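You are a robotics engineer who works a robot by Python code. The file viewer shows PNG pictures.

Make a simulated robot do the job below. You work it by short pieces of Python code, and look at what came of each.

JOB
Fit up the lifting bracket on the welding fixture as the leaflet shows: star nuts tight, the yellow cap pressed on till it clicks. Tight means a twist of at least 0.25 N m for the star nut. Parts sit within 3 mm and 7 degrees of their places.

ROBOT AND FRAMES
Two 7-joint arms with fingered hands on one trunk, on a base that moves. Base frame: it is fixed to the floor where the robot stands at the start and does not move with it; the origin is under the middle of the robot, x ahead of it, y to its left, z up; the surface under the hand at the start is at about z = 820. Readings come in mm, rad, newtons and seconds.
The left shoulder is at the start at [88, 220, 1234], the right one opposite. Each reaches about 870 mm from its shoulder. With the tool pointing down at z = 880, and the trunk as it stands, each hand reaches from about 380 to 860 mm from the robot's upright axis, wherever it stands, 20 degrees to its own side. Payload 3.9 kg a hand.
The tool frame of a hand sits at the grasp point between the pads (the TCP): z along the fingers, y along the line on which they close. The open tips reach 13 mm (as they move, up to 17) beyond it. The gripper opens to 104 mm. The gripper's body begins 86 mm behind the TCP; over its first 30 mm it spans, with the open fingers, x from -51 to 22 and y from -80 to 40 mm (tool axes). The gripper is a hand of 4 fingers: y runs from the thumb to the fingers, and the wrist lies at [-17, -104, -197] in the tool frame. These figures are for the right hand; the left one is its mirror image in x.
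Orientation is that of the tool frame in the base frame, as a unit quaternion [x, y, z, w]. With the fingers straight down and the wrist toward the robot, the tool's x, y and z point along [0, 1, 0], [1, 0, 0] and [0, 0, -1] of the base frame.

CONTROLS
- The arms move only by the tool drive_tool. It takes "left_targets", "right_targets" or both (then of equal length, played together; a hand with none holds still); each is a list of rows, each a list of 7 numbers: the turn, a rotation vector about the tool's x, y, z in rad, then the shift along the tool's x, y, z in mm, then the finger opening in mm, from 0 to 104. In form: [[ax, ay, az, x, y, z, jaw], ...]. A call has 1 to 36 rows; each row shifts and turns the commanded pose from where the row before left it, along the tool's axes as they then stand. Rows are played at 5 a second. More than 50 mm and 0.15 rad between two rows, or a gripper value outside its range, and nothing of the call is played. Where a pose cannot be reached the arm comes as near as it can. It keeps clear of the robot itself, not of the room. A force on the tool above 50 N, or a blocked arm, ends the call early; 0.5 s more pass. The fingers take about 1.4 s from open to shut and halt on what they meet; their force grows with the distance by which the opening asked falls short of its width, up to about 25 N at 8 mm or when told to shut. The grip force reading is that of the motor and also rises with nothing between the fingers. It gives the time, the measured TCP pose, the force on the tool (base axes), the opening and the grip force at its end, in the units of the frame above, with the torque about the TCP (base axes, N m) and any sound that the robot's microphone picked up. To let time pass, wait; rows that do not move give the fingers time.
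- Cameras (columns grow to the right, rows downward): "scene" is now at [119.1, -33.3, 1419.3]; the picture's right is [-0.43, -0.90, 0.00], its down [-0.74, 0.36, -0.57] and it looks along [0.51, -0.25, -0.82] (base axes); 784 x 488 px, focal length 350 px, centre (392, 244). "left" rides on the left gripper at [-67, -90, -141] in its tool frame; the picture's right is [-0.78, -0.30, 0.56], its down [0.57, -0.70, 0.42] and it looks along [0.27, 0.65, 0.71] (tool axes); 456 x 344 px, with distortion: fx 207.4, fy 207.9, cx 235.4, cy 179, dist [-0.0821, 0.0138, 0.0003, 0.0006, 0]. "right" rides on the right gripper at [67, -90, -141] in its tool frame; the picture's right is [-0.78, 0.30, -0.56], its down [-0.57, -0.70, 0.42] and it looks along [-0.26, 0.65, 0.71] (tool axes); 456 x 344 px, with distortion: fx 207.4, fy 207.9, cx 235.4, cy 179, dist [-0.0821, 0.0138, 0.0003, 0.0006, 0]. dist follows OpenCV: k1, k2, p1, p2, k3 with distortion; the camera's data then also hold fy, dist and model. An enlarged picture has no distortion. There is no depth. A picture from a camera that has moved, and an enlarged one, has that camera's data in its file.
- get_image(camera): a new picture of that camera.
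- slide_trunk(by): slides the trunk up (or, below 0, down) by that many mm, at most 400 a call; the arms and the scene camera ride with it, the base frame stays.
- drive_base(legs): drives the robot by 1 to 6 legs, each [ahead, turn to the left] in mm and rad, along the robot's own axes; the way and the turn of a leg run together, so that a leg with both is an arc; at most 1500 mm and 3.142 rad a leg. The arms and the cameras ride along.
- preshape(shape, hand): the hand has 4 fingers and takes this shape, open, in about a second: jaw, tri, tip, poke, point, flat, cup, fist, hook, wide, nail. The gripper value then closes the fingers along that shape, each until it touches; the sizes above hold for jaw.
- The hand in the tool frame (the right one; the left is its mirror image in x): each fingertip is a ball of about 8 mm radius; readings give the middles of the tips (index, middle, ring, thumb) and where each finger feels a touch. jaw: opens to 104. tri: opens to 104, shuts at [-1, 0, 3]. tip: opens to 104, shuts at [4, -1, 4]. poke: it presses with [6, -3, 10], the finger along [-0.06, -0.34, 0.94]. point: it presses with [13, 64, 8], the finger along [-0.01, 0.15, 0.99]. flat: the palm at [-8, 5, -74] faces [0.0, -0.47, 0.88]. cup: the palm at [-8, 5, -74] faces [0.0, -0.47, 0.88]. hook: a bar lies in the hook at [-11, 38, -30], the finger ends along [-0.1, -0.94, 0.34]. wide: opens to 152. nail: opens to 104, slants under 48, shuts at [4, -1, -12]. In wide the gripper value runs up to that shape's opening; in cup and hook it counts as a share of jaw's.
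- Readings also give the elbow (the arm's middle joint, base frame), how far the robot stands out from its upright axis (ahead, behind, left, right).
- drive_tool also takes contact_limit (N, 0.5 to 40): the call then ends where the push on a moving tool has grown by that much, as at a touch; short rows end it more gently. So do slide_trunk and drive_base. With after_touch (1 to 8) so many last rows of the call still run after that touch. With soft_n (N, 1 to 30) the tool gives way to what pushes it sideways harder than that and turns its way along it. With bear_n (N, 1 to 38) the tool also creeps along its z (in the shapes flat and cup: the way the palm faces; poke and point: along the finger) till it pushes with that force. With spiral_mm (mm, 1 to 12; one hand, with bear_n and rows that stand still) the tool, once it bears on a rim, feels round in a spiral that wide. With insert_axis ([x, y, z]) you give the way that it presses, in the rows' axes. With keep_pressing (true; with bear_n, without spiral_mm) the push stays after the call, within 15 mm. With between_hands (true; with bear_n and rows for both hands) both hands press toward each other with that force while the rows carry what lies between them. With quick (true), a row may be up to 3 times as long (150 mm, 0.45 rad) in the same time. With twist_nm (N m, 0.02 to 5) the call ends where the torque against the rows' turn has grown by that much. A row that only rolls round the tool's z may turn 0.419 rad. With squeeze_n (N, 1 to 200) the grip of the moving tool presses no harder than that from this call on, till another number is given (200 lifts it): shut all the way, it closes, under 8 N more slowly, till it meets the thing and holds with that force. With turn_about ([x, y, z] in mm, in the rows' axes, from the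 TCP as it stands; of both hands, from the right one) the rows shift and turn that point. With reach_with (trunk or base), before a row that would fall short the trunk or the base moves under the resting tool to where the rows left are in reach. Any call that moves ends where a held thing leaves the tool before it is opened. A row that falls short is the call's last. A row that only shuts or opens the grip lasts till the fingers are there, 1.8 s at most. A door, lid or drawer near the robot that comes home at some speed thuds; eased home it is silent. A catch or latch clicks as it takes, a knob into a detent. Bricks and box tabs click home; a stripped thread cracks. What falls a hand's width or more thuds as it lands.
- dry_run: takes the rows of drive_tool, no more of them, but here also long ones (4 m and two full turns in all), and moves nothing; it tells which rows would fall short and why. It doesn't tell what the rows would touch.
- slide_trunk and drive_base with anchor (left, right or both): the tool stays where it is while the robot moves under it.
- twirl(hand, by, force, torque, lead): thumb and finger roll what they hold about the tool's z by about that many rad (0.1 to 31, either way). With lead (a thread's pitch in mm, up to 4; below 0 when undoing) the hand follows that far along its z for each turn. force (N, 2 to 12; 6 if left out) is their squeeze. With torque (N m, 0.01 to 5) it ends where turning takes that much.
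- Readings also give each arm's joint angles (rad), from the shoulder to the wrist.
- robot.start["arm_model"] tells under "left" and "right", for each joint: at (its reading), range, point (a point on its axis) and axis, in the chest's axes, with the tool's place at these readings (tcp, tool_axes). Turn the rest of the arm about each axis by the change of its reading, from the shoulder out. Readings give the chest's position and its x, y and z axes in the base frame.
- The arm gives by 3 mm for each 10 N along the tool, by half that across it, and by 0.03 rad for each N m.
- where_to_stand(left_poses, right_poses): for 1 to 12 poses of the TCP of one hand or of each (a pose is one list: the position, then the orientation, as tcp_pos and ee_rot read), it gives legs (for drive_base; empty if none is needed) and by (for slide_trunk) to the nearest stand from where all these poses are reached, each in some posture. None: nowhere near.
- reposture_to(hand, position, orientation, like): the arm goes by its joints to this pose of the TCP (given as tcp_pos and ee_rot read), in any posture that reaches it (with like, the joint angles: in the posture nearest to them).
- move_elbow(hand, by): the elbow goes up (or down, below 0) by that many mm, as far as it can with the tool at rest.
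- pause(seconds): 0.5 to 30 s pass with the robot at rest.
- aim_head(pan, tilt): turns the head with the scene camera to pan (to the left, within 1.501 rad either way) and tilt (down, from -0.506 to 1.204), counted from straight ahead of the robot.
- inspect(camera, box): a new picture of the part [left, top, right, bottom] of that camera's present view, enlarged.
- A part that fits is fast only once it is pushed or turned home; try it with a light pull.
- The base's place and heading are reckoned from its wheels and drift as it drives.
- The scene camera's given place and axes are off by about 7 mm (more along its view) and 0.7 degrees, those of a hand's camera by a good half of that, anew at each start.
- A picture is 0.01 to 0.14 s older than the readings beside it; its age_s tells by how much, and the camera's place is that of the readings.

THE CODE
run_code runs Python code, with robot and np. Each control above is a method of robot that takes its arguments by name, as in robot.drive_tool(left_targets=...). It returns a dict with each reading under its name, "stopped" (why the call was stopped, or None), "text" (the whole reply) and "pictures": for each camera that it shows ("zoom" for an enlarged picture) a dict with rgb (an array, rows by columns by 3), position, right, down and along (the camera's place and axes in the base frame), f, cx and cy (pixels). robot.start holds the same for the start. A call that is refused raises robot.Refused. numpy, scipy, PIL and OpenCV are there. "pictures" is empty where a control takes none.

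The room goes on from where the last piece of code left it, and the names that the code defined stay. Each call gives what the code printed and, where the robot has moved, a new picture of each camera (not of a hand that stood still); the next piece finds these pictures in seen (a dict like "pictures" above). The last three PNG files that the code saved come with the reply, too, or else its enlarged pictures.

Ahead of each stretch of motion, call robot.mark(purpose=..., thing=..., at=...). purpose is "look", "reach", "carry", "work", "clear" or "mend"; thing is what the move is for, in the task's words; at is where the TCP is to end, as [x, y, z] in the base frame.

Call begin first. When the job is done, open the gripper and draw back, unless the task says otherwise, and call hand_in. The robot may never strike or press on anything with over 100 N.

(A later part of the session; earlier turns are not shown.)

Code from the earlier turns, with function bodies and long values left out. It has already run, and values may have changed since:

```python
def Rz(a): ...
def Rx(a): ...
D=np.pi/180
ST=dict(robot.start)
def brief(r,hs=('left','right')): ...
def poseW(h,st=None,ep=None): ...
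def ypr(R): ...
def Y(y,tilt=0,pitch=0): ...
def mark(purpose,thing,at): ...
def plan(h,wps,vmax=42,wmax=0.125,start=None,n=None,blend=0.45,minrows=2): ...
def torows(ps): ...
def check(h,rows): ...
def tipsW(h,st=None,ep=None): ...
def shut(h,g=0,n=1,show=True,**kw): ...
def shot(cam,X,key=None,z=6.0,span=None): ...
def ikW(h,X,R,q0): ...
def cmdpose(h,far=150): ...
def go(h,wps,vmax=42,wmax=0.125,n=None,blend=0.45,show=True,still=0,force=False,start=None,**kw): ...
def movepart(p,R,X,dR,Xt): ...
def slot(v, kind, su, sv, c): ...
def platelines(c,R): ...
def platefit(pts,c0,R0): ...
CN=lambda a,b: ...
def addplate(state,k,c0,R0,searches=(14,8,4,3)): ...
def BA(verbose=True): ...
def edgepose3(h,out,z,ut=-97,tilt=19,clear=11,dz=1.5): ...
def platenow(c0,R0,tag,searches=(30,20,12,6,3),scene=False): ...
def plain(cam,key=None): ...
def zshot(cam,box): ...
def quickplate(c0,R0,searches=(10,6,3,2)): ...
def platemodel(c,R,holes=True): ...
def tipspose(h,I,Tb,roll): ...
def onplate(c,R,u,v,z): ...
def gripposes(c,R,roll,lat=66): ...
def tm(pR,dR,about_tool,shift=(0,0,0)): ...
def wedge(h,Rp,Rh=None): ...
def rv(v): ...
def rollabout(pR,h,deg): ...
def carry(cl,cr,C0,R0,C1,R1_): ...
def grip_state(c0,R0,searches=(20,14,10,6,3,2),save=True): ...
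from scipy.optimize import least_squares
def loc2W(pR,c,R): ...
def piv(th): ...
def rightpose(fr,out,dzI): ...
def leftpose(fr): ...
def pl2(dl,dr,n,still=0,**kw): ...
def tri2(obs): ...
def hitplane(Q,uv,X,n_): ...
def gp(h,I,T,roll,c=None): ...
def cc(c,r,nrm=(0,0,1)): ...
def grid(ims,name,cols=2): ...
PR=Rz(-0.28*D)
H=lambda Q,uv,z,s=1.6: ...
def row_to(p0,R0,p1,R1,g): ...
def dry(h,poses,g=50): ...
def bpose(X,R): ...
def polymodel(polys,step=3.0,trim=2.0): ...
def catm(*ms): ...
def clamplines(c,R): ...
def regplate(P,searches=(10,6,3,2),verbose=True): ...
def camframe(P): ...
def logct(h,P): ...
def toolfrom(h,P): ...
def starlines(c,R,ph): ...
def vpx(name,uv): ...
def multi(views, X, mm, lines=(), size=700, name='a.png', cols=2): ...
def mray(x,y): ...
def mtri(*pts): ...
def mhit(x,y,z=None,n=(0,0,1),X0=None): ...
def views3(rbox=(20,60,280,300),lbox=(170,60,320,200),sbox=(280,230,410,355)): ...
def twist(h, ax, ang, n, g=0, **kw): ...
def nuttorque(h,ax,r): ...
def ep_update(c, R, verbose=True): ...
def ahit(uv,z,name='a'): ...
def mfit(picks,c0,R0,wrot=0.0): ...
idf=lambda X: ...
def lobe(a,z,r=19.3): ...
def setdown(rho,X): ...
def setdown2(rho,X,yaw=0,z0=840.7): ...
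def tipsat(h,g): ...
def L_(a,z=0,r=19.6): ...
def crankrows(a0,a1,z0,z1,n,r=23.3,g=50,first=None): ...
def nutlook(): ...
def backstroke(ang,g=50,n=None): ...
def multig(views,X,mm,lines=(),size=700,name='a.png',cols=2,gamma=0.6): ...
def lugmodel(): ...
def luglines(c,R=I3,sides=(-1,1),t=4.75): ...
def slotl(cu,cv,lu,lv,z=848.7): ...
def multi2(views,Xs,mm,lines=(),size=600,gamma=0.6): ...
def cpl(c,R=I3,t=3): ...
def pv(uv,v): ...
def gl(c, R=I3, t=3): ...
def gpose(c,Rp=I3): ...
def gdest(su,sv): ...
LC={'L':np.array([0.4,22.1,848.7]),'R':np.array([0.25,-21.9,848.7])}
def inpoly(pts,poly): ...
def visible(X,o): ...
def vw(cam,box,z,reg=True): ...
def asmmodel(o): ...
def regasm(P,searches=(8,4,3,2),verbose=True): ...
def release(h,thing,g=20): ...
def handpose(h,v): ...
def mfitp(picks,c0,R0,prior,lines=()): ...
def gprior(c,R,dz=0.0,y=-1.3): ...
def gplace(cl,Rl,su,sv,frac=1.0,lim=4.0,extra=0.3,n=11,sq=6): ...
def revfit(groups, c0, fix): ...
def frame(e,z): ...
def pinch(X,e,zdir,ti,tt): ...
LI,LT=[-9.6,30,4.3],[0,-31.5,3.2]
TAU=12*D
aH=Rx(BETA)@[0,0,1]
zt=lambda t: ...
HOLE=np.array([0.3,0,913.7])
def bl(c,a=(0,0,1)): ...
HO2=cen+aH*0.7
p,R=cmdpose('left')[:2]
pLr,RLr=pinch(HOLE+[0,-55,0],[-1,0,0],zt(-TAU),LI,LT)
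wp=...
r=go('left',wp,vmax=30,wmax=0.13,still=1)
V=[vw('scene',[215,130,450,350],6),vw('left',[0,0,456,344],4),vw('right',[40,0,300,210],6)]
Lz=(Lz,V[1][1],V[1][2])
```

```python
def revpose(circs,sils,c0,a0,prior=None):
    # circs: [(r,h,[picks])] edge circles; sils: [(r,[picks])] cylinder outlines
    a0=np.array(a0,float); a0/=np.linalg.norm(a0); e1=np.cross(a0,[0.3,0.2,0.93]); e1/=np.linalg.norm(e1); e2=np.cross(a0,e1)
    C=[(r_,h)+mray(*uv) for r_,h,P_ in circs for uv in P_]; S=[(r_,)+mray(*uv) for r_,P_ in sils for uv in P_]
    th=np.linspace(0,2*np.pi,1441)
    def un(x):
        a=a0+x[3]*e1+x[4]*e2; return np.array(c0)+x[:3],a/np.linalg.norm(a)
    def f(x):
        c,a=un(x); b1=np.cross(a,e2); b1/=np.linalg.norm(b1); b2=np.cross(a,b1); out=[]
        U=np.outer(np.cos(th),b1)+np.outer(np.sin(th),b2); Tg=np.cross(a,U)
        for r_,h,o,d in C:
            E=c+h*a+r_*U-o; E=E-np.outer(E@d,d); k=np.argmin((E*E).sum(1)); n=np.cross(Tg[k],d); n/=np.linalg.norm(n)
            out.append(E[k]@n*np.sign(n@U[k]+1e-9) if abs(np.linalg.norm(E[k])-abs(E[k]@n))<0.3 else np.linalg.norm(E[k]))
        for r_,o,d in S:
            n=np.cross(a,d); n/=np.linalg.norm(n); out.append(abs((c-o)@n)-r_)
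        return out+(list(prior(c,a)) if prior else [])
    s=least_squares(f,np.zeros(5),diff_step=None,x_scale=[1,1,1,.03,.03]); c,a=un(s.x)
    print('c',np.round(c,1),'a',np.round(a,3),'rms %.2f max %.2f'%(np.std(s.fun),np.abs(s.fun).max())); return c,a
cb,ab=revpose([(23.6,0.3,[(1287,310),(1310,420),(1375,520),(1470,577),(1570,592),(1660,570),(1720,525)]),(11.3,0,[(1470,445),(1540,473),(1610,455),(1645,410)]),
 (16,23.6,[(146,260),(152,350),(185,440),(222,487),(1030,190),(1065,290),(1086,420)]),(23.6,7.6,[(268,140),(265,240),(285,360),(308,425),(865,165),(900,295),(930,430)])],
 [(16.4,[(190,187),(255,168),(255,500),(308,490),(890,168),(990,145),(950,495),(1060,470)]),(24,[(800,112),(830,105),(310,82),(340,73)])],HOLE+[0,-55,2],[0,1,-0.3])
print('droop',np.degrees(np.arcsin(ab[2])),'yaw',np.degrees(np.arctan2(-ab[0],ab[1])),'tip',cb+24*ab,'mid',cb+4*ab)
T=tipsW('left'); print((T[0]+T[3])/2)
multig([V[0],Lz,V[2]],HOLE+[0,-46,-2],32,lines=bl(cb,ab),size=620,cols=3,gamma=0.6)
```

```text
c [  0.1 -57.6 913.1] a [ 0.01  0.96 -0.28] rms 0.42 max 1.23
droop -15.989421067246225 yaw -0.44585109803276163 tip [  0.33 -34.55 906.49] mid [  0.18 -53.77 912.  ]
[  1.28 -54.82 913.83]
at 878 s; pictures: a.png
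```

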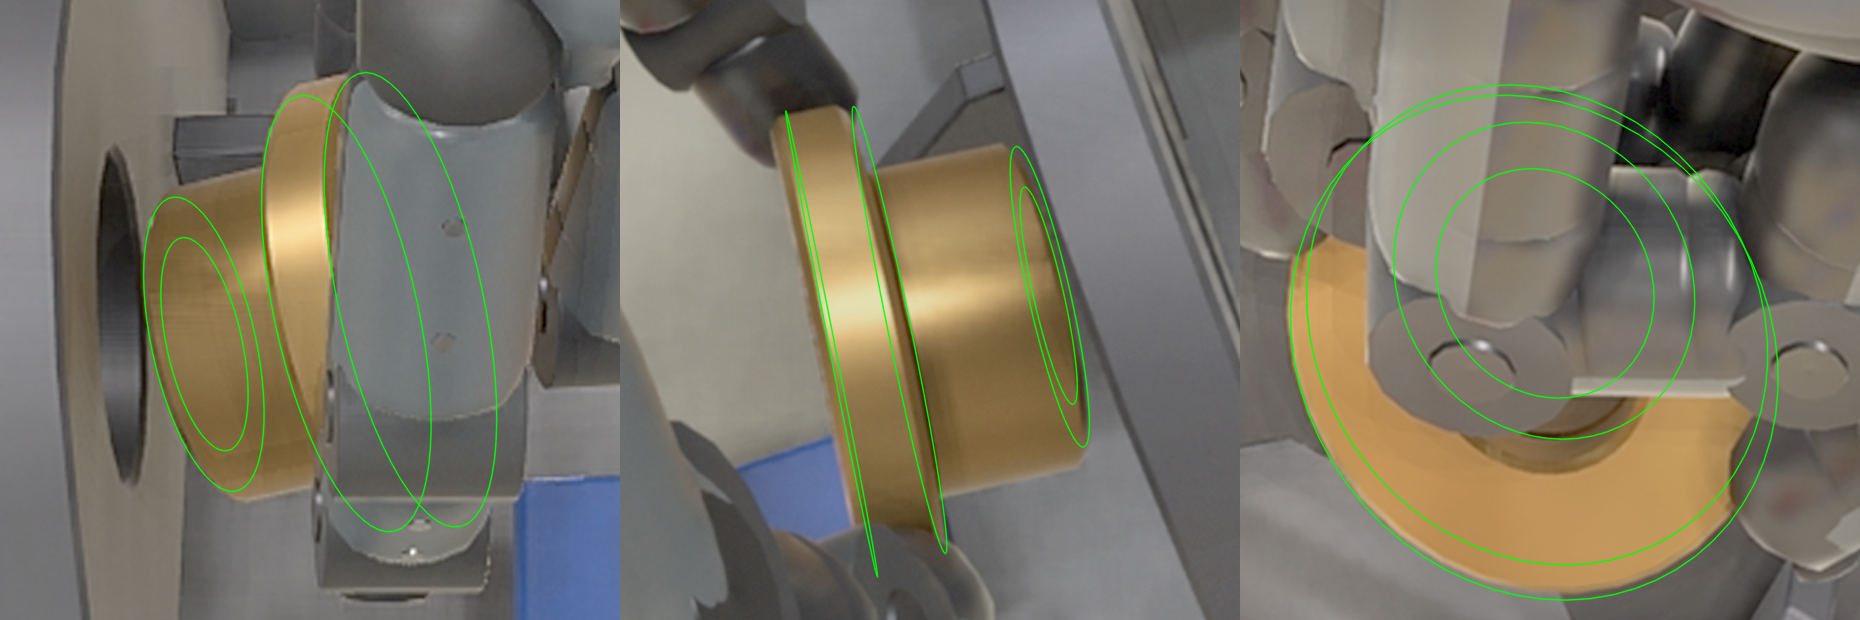

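```python
p,R=cmdpose('left')[:2]
for ang in (12,18,22):
    dR=Rx(ang*D); p1,R1=movepart(p,R,cb+24*ab,dR,HOLE+[0,-31,0]); 
    rows=torows(plan('left',[(p1,R1,0),(p1+[0,16,0],R1,0)],6,0.1,start=(p,R))); print(ang,np.round(p1,1),ypr(R1),check('left',rows)[1][:200], np.round(ikW('left',p1,R1,np.array(ST['left_joint angles']))[0],2))
print(HOLE, LC)
```

```text
12 [  0.2 -58.1 917.8] [-170.22  -24.      3.08] every row is in reach
left fingertips at the last pose, as now bent (base frame): [[444.0, -253.0, 916.0], [460.0, -300.0, 965.0], [458.0, -321.0, 965.0], [498.0, -273.0, 916.0]] [ 1.47  0.52 -1.52  1.37  2.1  -1.81 -1.66]
18 [  0.2 -58.4 914.9] [-169.69  -29.91    4.26] every row is in reach
left fingertips at the last pose, as now bent (base frame): [[444.0, -253.0, 914.0], [458.0, -305.0, 959.0], [456.0, -325.0, 956.0], [498.0, -273.0, 914.0]] [ 1.48  0.45 -1.55  1.3   2.09 -1.86 -1.62]
22 [  0.2 -58.4 913. ] [-169.23  -33.84    5.12] every row is in reach
left fingertips at the last pose, as now bent (base frame): [[444.0, -253.0, 913.0], [457.0, -308.0, 954.0], [455.0, -328.0, 950.0], [498.0, -273.0, 913.0]] [ 1.48  0.4  -1.58  1.24  2.08 -1.9  -1.6 ]
[  0.3   0.  913.7] {'L': array([  0.4,  22.1, 848.7]), 'R': array([  0.25, -21.9 , 848.7 ])}
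at 878 s; pictures: scene
```

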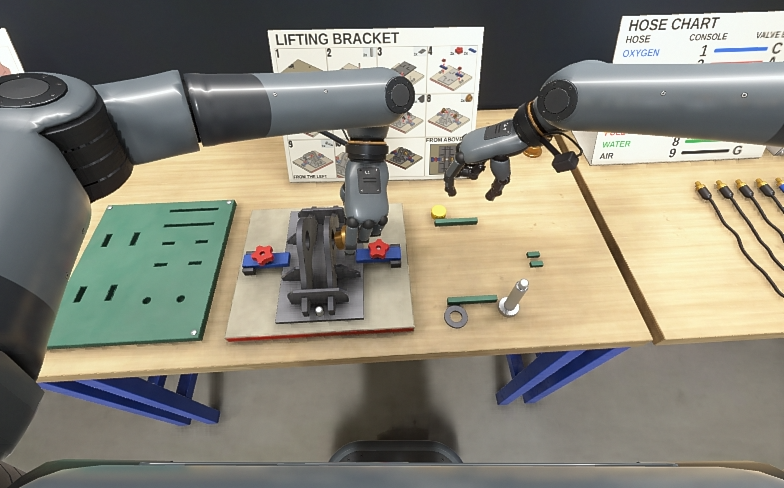

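```python
p,R=cmdpose('left')[:2]
dR=Rx(19.5*D); p1,R1=movepart(p,R,cb+24*ab+[0,0,-0.4],dR,HOLE+[0,-31,0])
mark('carry','bushing',p1+[0,16,0])
r=go('left',[(p1,R1,0)],vmax=6,wmax=0.1,squeeze_n=18)
def bviews(X,mm=32,lines=(),left=True,right=True,size=620):
    V=[vw('scene',[215,130,450,350],6)]
    if left:
        v=vw('left',[0,0,456,344],4); V.append((shot('left',v[2](np.array(X,float)),z=4),v[1],v[2])); globals()['LV']=v
    if right: V.append(vw('right',[40,0,300,210],6))
    multig(V,X,mm,lines=lines,size=size,cols=len(V),gamma=0.6); return V
V=bviews(HOLE+[0,-42,0])
```

```text
t 880.0 stopped: None
left W [  0.36 -58.52 914.7 ] yaw/tilt [-169.53  -31.4     4.31] F [-0.67  0.07  0.2 ] T [-0.04 -0.   -0.03] gap 38.4 grip 17.7
   tips [[-8.5, 26.0, 3.8], [11.2, -1.9, -57.4], [29.8, -3.7, -65.3], [1.3, -29.8, 2.7]] q [1.496, 0.435, -1.578, 1.279, 2.112, -1.869, -1.616]
   >> left_touch: [[-7.3, 21.6, 3.7], -, -, [0.0, -25.0, 3.5]]
   >> left joints allow a turn about the tool's z of: [0.349, -4.363]
   >> stops so far: 1, the hardest at 76 N
n 385 inl 0.92 c [  1.98   0.69 846.78] ypr [ 0.1  -0.04  0.18]
n 238 inl 0.95 c [  0.91  -0.96 848.9 ] ypr [ 0.06 -0.13  0.32]
n 217 inl 0.98 c [  1.73  -0.04 848.09] ypr [-0.1   0.   -0.03]
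at 880 s; pictures: scene, left, a.png
```

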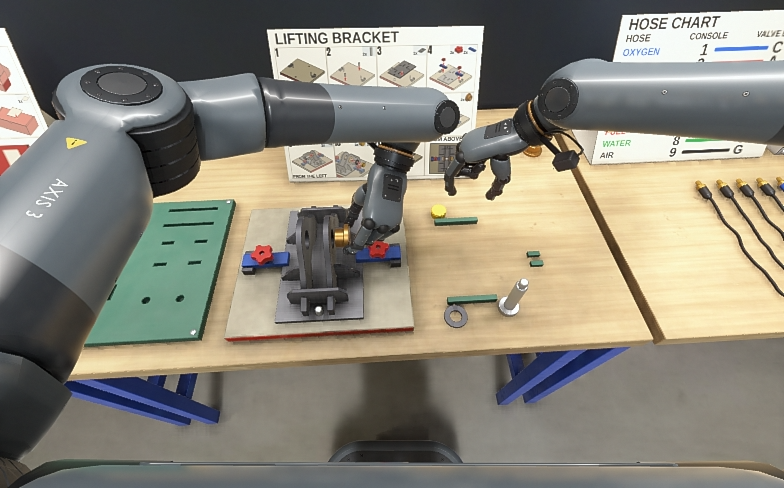

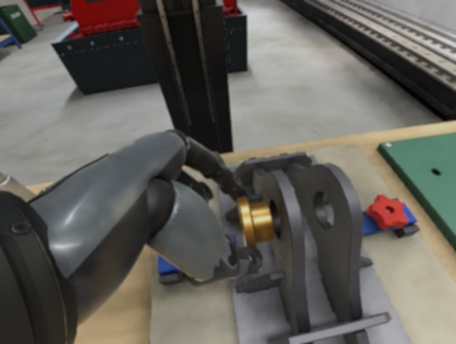

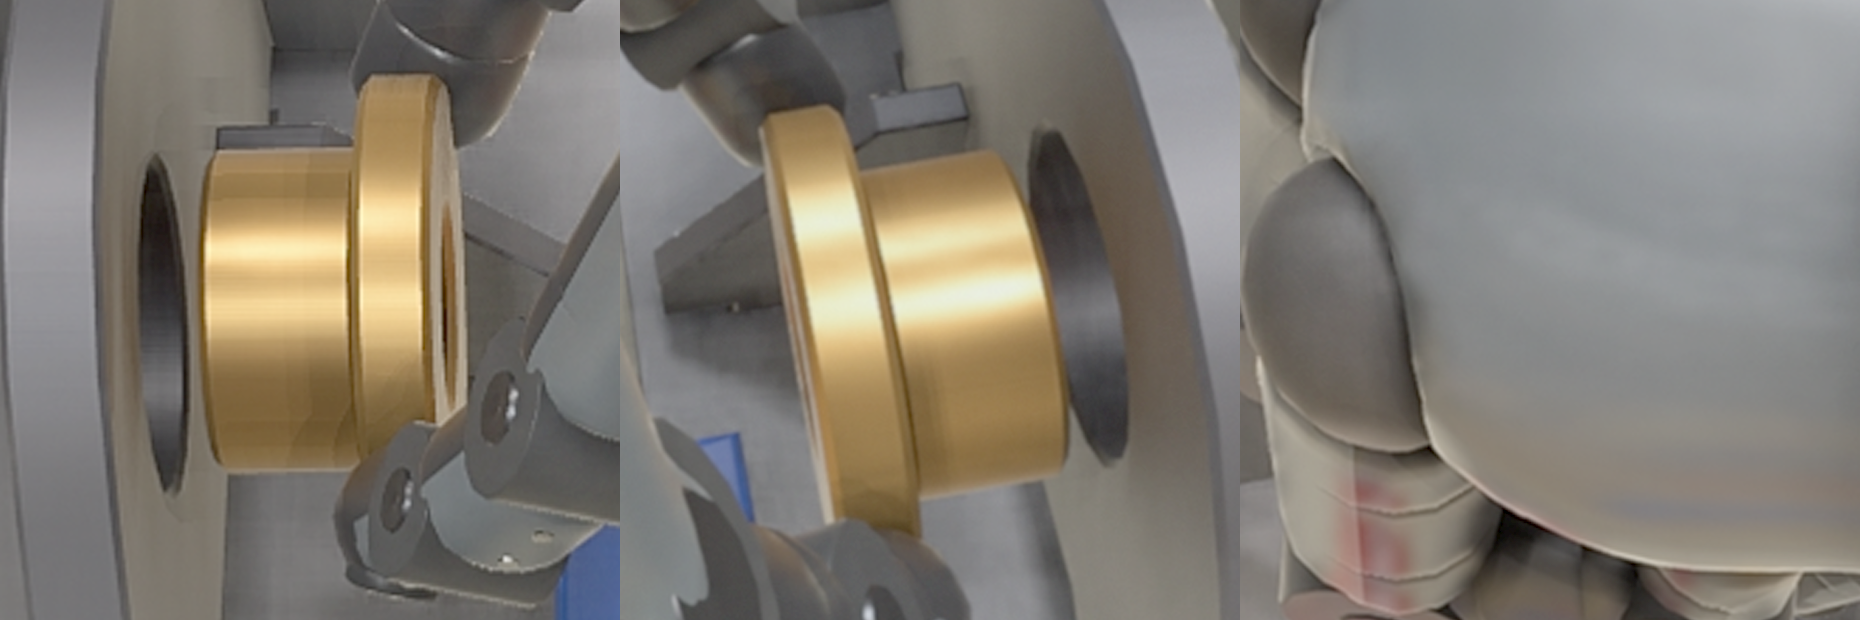

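```python
cb,ab=revpose([(16.2,23.3,[(207,175),(201,260),(203,380),(212,450),(1020,190),(1048,300),(1069,420)]),(23.9,7.3,[(360,110),(353,240),(357,400),(855,150),(888,290),(915,440)]),(23,0,[(450,110),(464,240),(467,360),(765,190),(785,340),(820,490)])],
 [(16.4,[(225,150),(340,148),(235,473),(345,471),(880,168),(985,150),(935,497),(1050,474)]),(24,[(385,74),(425,74),(785,111),(820,105)])],HOLE+[0,-55,0],[0,1,0])
print('droop',np.degrees(np.arcsin(ab[2])),'yaw',np.degrees(np.arctan2(-ab[0],ab[1])),'tip',cb+24*ab)
ch,ah=revpose([(17.6,0,[(157,151),(141,220),(139,340),(152,450),(172,498),(188,420),(186,290),(174,190),(1046,123),(1029,170),(1078,170),(1115,290),(1131,410),(1114,464),(1085,430)])],[],HOLE+[0,-27,0],[0,1,0],prior=lambda c,a:[a[0]*100,a[2]*100])
```

```text
c [  1.1 -55.9 912.4] a [0.01 1.   0.  ] rms 0.30 max 0.60
droop 0.2094325407425475 yaw -0.48857348201749196 tip [  1.32 -31.9  912.5 ]
c [  0.4 -26.7 912.5] a [ 0.  1. -0.] rms 0.20 max 0.46
at 880 s; pictures: none, as the robot has not moved
```

```python
p,R=cmdpose('left')[:2]
mark('carry','bushing',p+[-0.9,20,0])
r=go('left',[(p+[-0.9,3,0.1],R,0),(p+[-0.9,21,0.1],R,0)],vmax=3.5,n=9,contact_limit=5,squeeze_n=12,blend=0.2)
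print(cmdpose('left')[0]-p)
V=bviews(HOLE+[0,-32,0],right=False,size=800)
```

```text
t 882.3 stopped: None
left W [ -0.67 -38.24 916.1 ] yaw/tilt [-169.53  -31.4     4.31] F [-1.16 -1.73  0.4 ] T [-0.04  0.    0.07] gap 33.9 grip 11.8
   tips [[-9.7, 23.3, 4.5], [11.2, -1.9, -57.4], [29.8, -3.7, -65.3], [1.2, -27.4, 2.2]] q [1.492, 0.499, -1.597, 1.34, 2.11, -1.852, -1.63]
   >> left_touch: [[-9.5, 20.4, 4.7], -, -, [1.4, -23.7, 2.7]]
   >> left joints allow a turn about the tool's z of: [0.524, -4.363]
   >> stops so far: 1, the hardest at 76 N
[-0.97 20.31 -0.12]
n 332 inl 0.90 c [  1.94   0.35 847.14] ypr [ 0.1  -0.03  0.06]
n 173 inl 0.91 c [ -0.09   0.1  847.51] ypr [-0.07  0.09 -0.01]
at 883 s; pictures: scene, left, a.png
```

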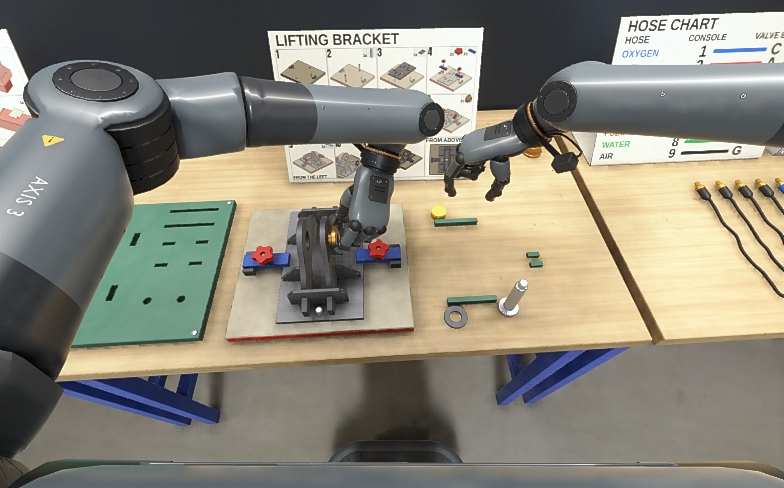

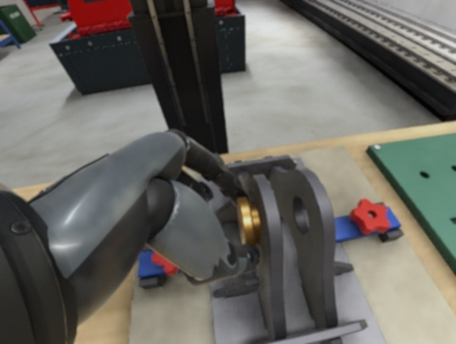

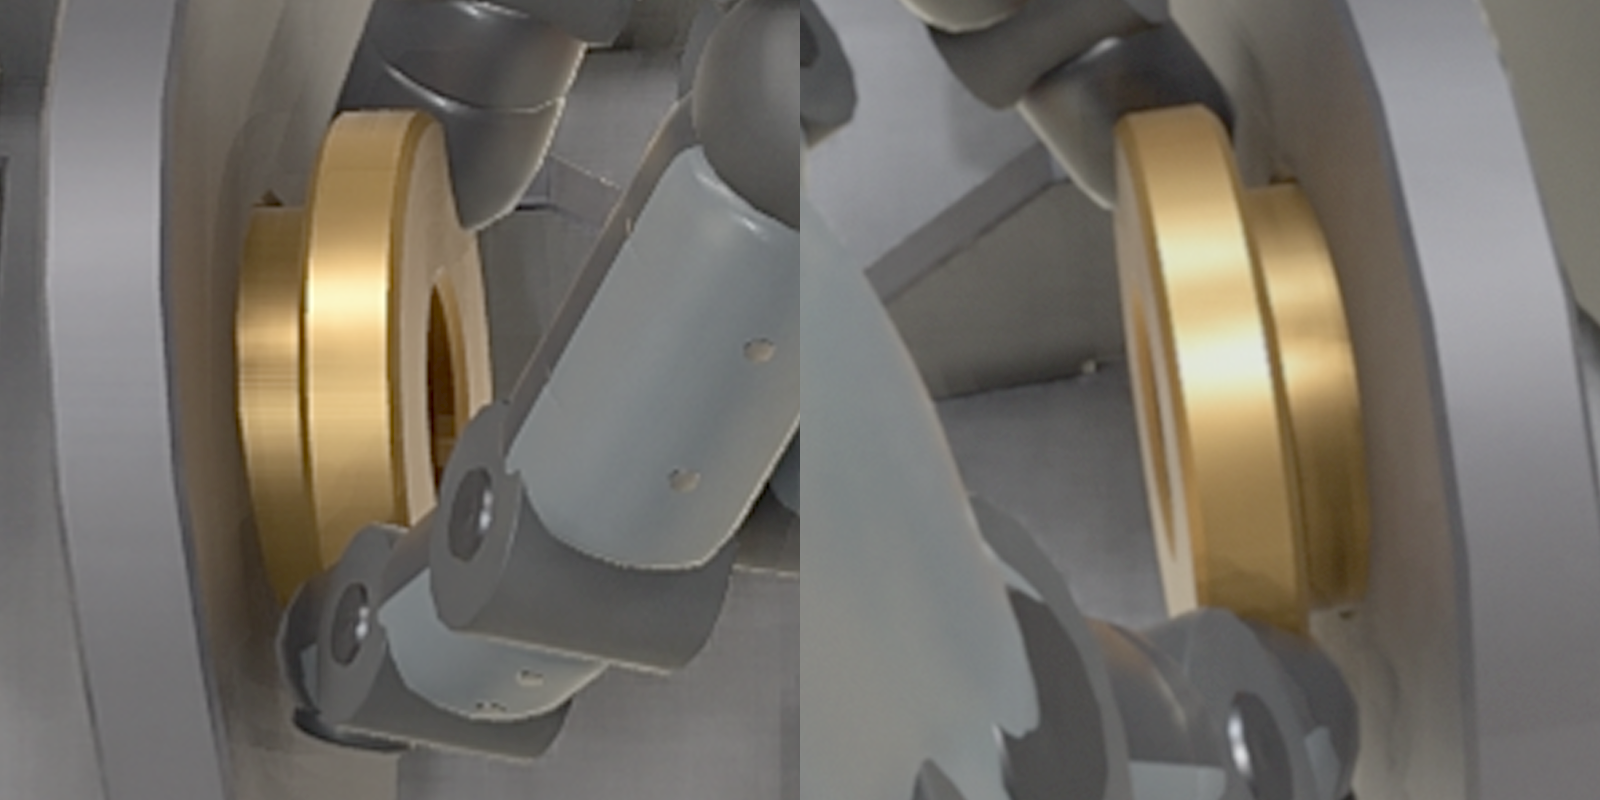

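```python
cb,ab=revpose([(24,7.1,[(326,140),(308,260),(307,400),(318,540),(1225,170),(1262,330),(1295,520)]),(24,0.9,[(408,140),(390,270),(388,420),(1140,150),(1170,330),(1192,520)]),(23,0,[(445,135),(482,260),(492,380),(1115,160),(1128,380),(1160,590)]),(11.3,0,[(441,268),(468,380),(428,350),(1133,290),(1172,560)])],
 [(16.4,[(260,207),(295,208),(1255,187),(1290,183),(1320,607),(1360,598)]),(24,[(355,110),(410,110),(1140,110),(1190,104)])],HOLE+[0,-38,-1],[0,1,0])
print('droop',np.degrees(np.arcsin(ab[2])),'yaw',np.degrees(np.arctan2(-ab[0],ab[1])),'inner face',cb+8*ab)
print(handpose('left',LV),tipsW('left'))
```

```text
c [  0.1 -35.9 912.7] a [ 0.03  1.   -0.02] rms 0.22 max 0.50
droop -1.2946446325191288 yaw -1.7213038892188166 inner face [  0.29 -27.91 912.51]
(array([ -0.  , -37.69, 917.26]), array([[ 0.16, -0.99, -0.02],
       [-0.84, -0.14,  0.52],
       [-0.52, -0.06, -0.85]])) [[-25.28 -31.07 915.83]
 [  4.12 -77.48 959.24]
 [  8.95 -96.98 956.39]
 [ 26.53 -34.19 915.36]]
at 883 s; pictures: none, as the robot has not moved
```

```python
p,R=cmdpose('left')[:2]
mark('work','bushing',p+[0,-10,0])
r=go('left',[(p+[0,-4.5,0],R,0)],n=3,squeeze_n=3,show=False)
r=shut('left',54,n=1,show=False); assert not r['stopped']
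r=go('left',[(p+[0,-20,-0.5],R,52),(p+[0,-21,-1.5],R,24)],vmax=8,still=1,blend=0.2)
V=bviews(HOLE+[0,-32,0],right=False,size=800,mm=36,lines=[cc(HOLE+[0,-27,-0.8],17.6,(0,1,0))]+luglines(LC['R'],PR,sides=(-1,),t=5)[:1])
```

```text
t 889.0 stopped: None
left W [ -0.   -59.52 913.9 ] yaw/tilt [-169.53  -31.4     4.31] F [1.19 0.24 0.9 ] T [0.04 0.   0.  ] gap 23.8 grip 0.0
   tips [[-8.4, 17.9, 4.0], [11.4, -3.9, -45.4], [30.3, -6.3, -53.5], [-0.1, -20.1, 2.5]] q [1.489, 0.431, -1.58, 1.278, 2.105, -1.862, -1.618]
   >> left joints allow a turn about the tool's z of: [0.349, -4.363]
   >> stops so far: 1, the hardest at 76 N
n 378 inl 0.94 c [  2.     0.33 846.96] ypr [ 0.1  -0.05  0.12]
n 222 inl 0.94 c [  1.73  -0.64 846.67] ypr [ 0.03 -0.05  0.14]
at 889 s; pictures: scene, left, a.png
```

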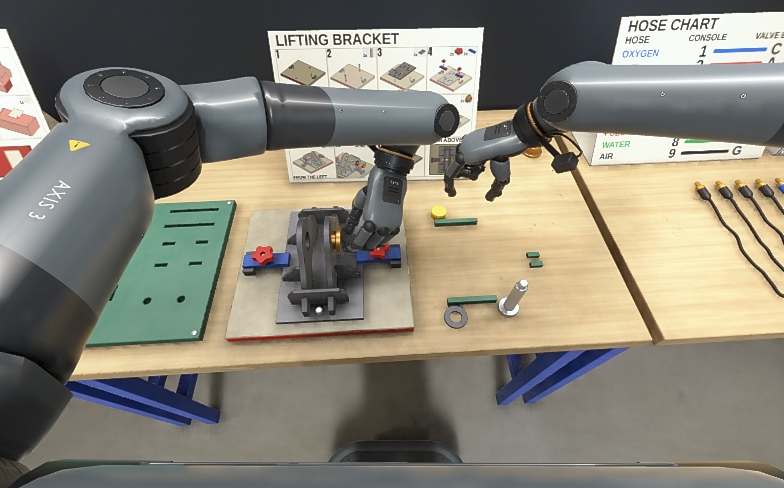

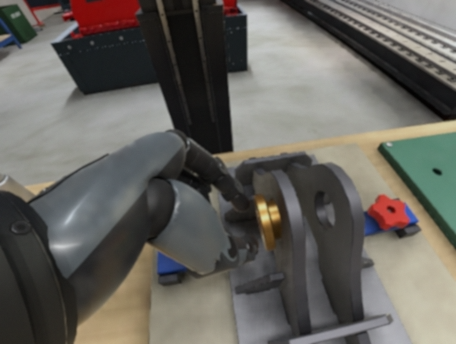

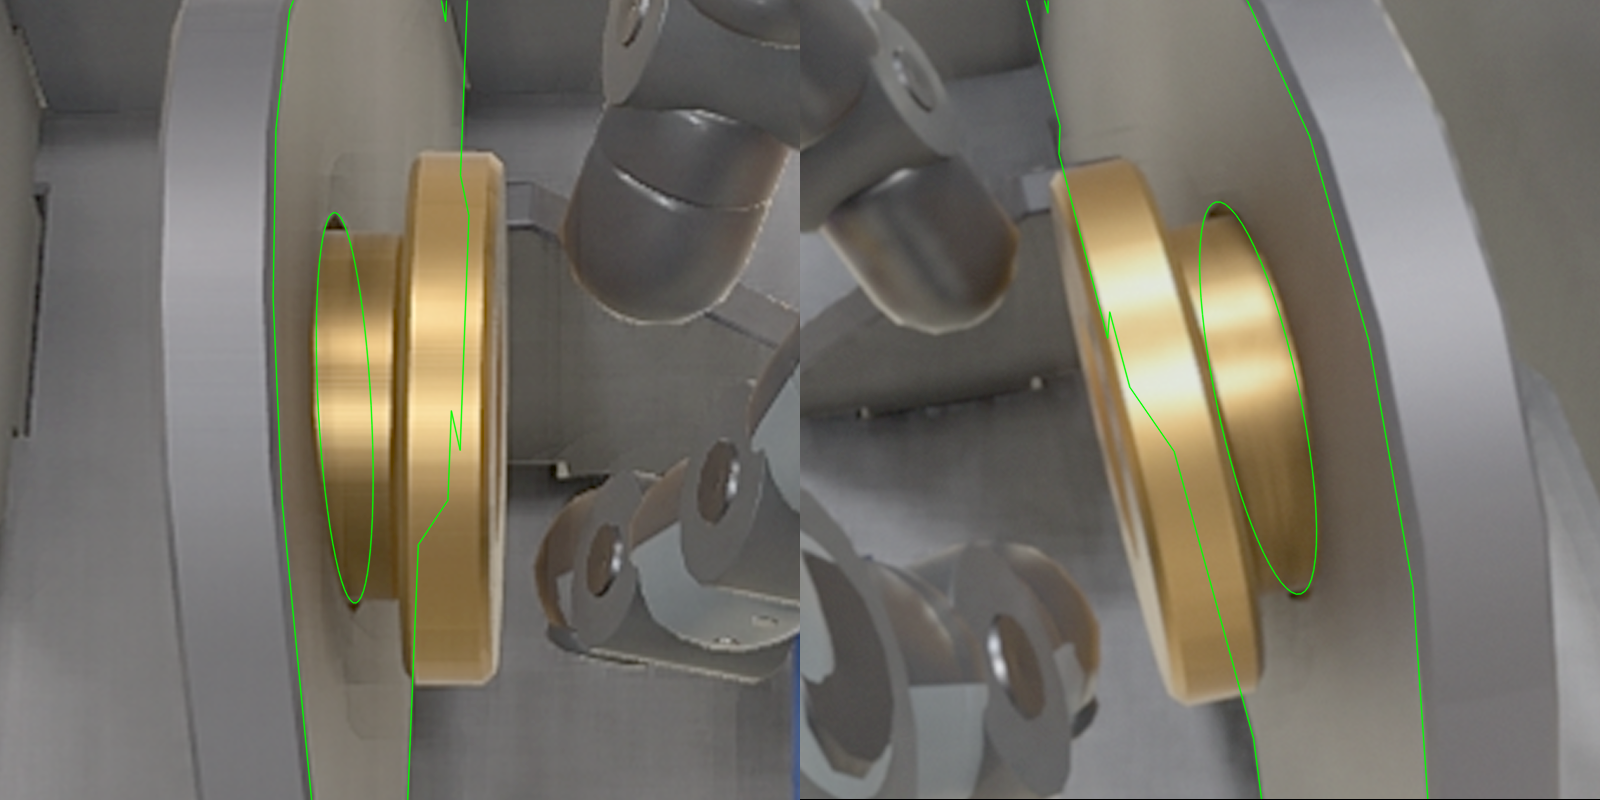

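```python
print(poseW('left'),cmdpose('left')[:2]); print(tipsW('left'))
```

```text
(array([ -0.  , -59.52, 913.9 ]), array([[ 0.16, -0.99, -0.02],
       [-0.84, -0.14,  0.52],
       [-0.52, -0.06, -0.85]])) (array([ -1.1 , -59.12, 912.73]), array([[ 0.16, -0.99, -0.02],
       [-0.84, -0.14,  0.52],
       [-0.52, -0.06, -0.85]]))
[[ -19.07  -52.92  913.72]
 [   6.55  -92.34  946.85]
 [  12.02 -112.11  944.05]
 [  19.78  -55.25  913.11]]
at 889 s; pictures: scene
```

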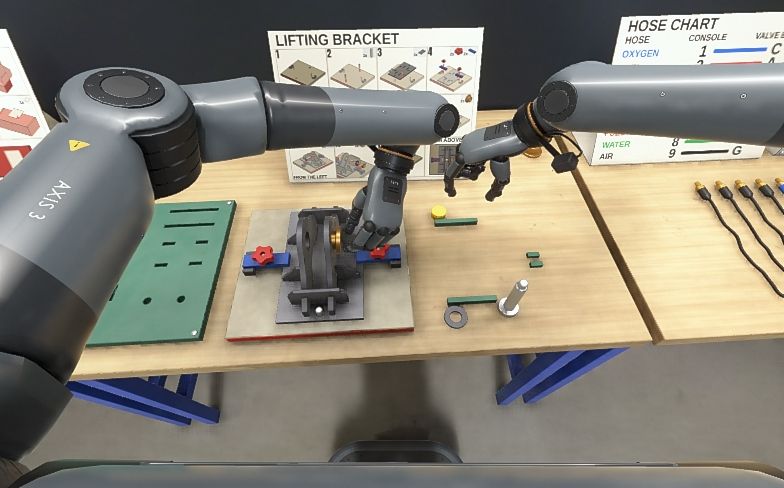

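```python
p,R=cmdpose('left')[:2]
R2=Rz(3*D)@R
print(ypr(R2))
tl=(tipsW('left')-poseW('left')[0])@poseW('left')[1]
print([p+[0.5,10,0]+R2@t for t in tl[[0,3]]])
mark('work','right bushing',p+[0.5,10,0])
r=go('left',[(p+[0.8,10,0],R2,24)],n=8,contact_limit=3,still=1)
print(tipsW('left'))
V=bviews(HOLE+[0,-32,0],right=False,lines=bl(HOLE+[0,-35,0],(0,1,0)))
```

```text
[-166.54  -31.23    4.28]
[array([-19.98, -43.54, 912.53]), array([ 18.94, -43.83, 911.93])]
t 891.4 stopped: stopped in row 9 (left hand): the force on the tool changed by as much as was asked; the commanded pose now lies on the row's line, as far along as the tool got
left W [ -0.46 -48.55 914.7 ] yaw/tilt [-166.79  -31.32    4.15] F [ 0.21 -0.56 -0.4 ] T [-0.04 -0.   -0.03] gap 25.0 grip 0.0
   tips [[-8.4, 19.1, 3.9], [11.4, -3.9, -45.4], [30.3, -6.3, -53.5], [-0.5, -20.5, 3.1]] q [1.477, 0.466, -1.573, 1.288, 2.115, -1.855, -1.597]
   >> left_touch: [-, -, -, [-3.7, -25.0, 13.2]]
   >> left joints allow a turn about the tool's z of: [0.349, -4.363]
   >> stops so far: 1, the hardest at 76 N
   >> stopped in row 9 (left hand): the force on the tool changed by as much as was asked; the commanded pose now lies on the row's line, as far along as the tool got
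[[ -21.    -43.19  914.56]
 [   7.77  -80.95  947.7 ]
 [  14.2  -100.43  944.93]
 [  19.37  -42.6   913.59]]
n 338 inl 0.92 c [  1.88   0.42 847.02] ypr [ 0.1  -0.03  0.06]
n 164 inl 0.93 c [  0.47  -0.69 848.26] ypr [ 0.08 -0.01 -0.54]
at 892 s; pictures: scene, left, a.png
```

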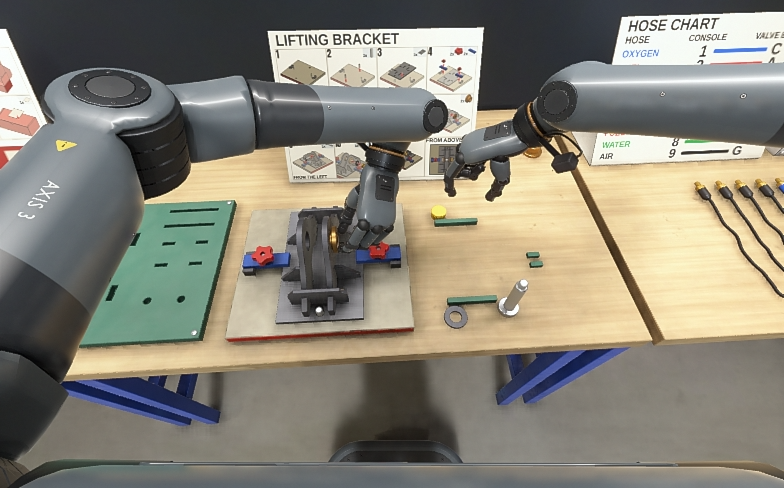

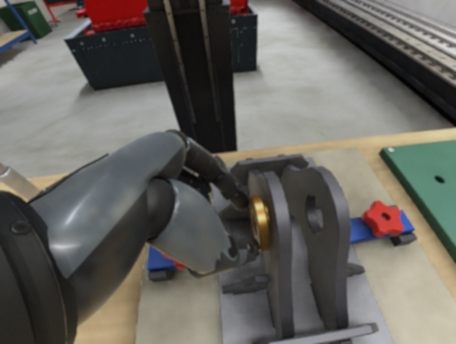

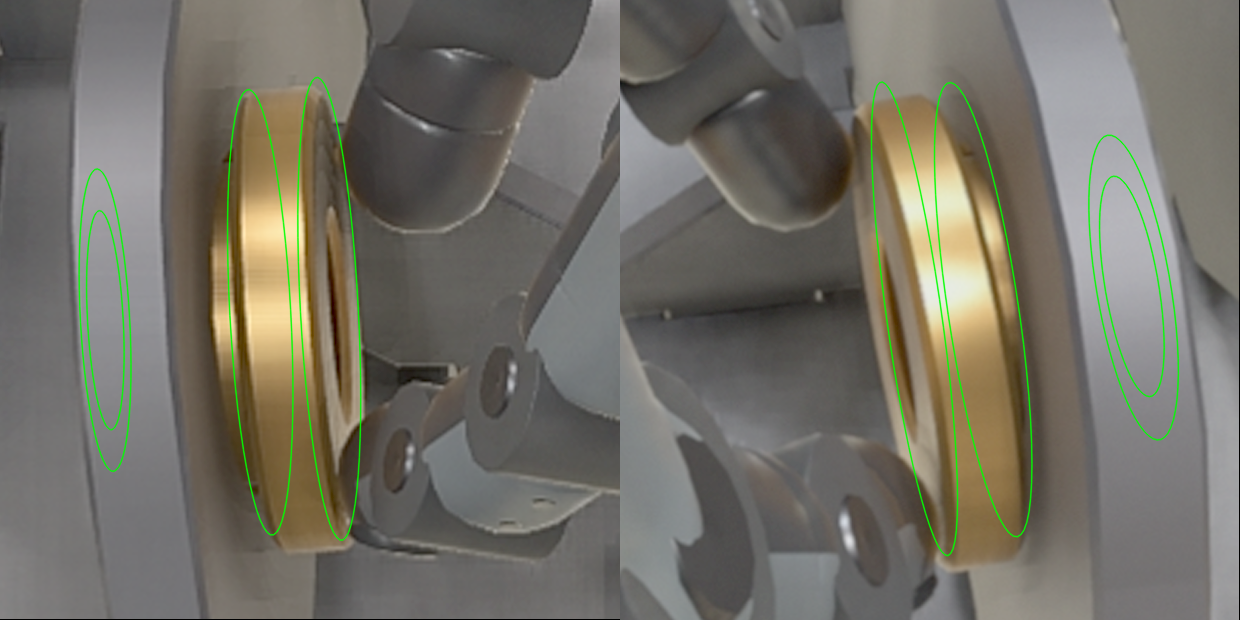

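```python
print(LC,PR.shape if hasattr(PR,'shape') else type(PR))
L=luglines(LC['R'],PR,(-1,1),t=5)+luglines(LC['L'],PR,(-1,1),t=5)
V=bviews(HOLE+[0,-10,0],mm=70,right=True,lines=list(L)+bl(HOLE+[0,-35,0],(0,1,0)),size=640)
```

```text
(c, R=array([[1., 0., 0.],
       [0., 1., 0.],
       [0., 0., 1.]]), sides=(-1, 1), t=4.75)
{'L': array([  0.4,  22.1, 848.7]), 'R': array([  0.25, -21.9 , 848.7 ])} (3, 3)
n 339 inl 0.91 c [  1.89   0.26 847.08] ypr [ 0.1  -0.03  0.06]
n 165 inl 0.92 c [  0.41  -0.69 848.22] ypr [ 0.08 -0.02 -0.53]
n 221 inl 0.96 c [  1.67  -0.34 848.01] ypr [-0.11 -0.01 -0.01]
at 892 s; pictures: a.png
```

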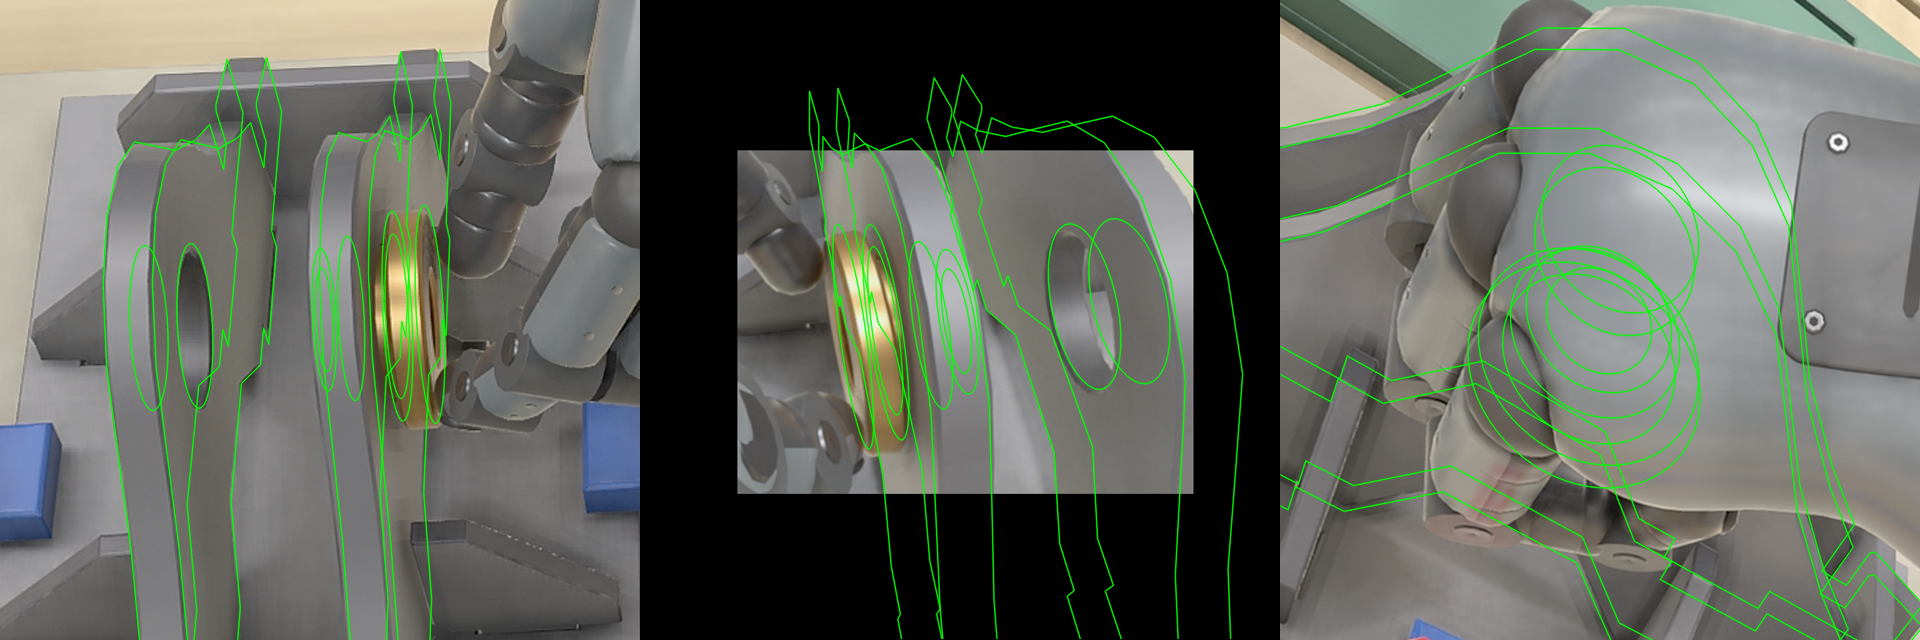

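```python
p,R=cmdpose('left')[:2]; print(p)
mark('work','right bushing',p+[0.5,4,1])
r=go('left',[(p+[0.5,4,1],R,24)],n=5,contact_limit=4,still=2)
print(tipsW('left'))
L=luglines(LC['R'],PR,(-1,1),t=5)
V=bviews(HOLE+[0,-25,0],mm=42,right=False,lines=list(L)+bl(HOLE+[0,-35,0],(0,1,0)),size=760)
```

```text
[  0.22 -49.1  913.25]
t 893.9 stopped: None
left W [  1.03 -45.2  914.1 ] yaw/tilt [-166.67  -31.22    4.27] F [-0.15 -1.56  0.4 ] T [-0.01  0.02  0.03] gap 22.5 grip 0.0
   tips [[-8.4, 19.1, 3.9], [11.4, -3.9, -45.4], [30.3, -6.3, -53.5], [-0.5, -20.5, 3.1]] q [1.477, 0.478, -1.573, 1.297, 2.112, -1.857, -1.6]
   >> left_mean force: [-0.48, -1.18, 0.28]
   >> left_touch: [[-12.6, 19.0, 13.0], -, -, -]
   >> right_mean force: [0.22, 0.09, 0.42]
   >> left joints allow a turn about the tool's z of: [0.349, -4.363]
   >> stops so far: 1, the hardest at 76 N
[[-19.51 -39.85 913.91]
 [  9.22 -77.54 947.16]
 [ 15.68 -97.02 944.42]
 [ 20.86 -39.22 913.02]]
n 334 inl 0.91 c [  1.9    0.28 847.11] ypr [ 0.1  -0.02  0.05]
n 170 inl 0.92 c [  1.01   1.96 847.03] ypr [ 0.03  0.08 -0.03]
at 894 s; pictures: scene, left, a.png
```

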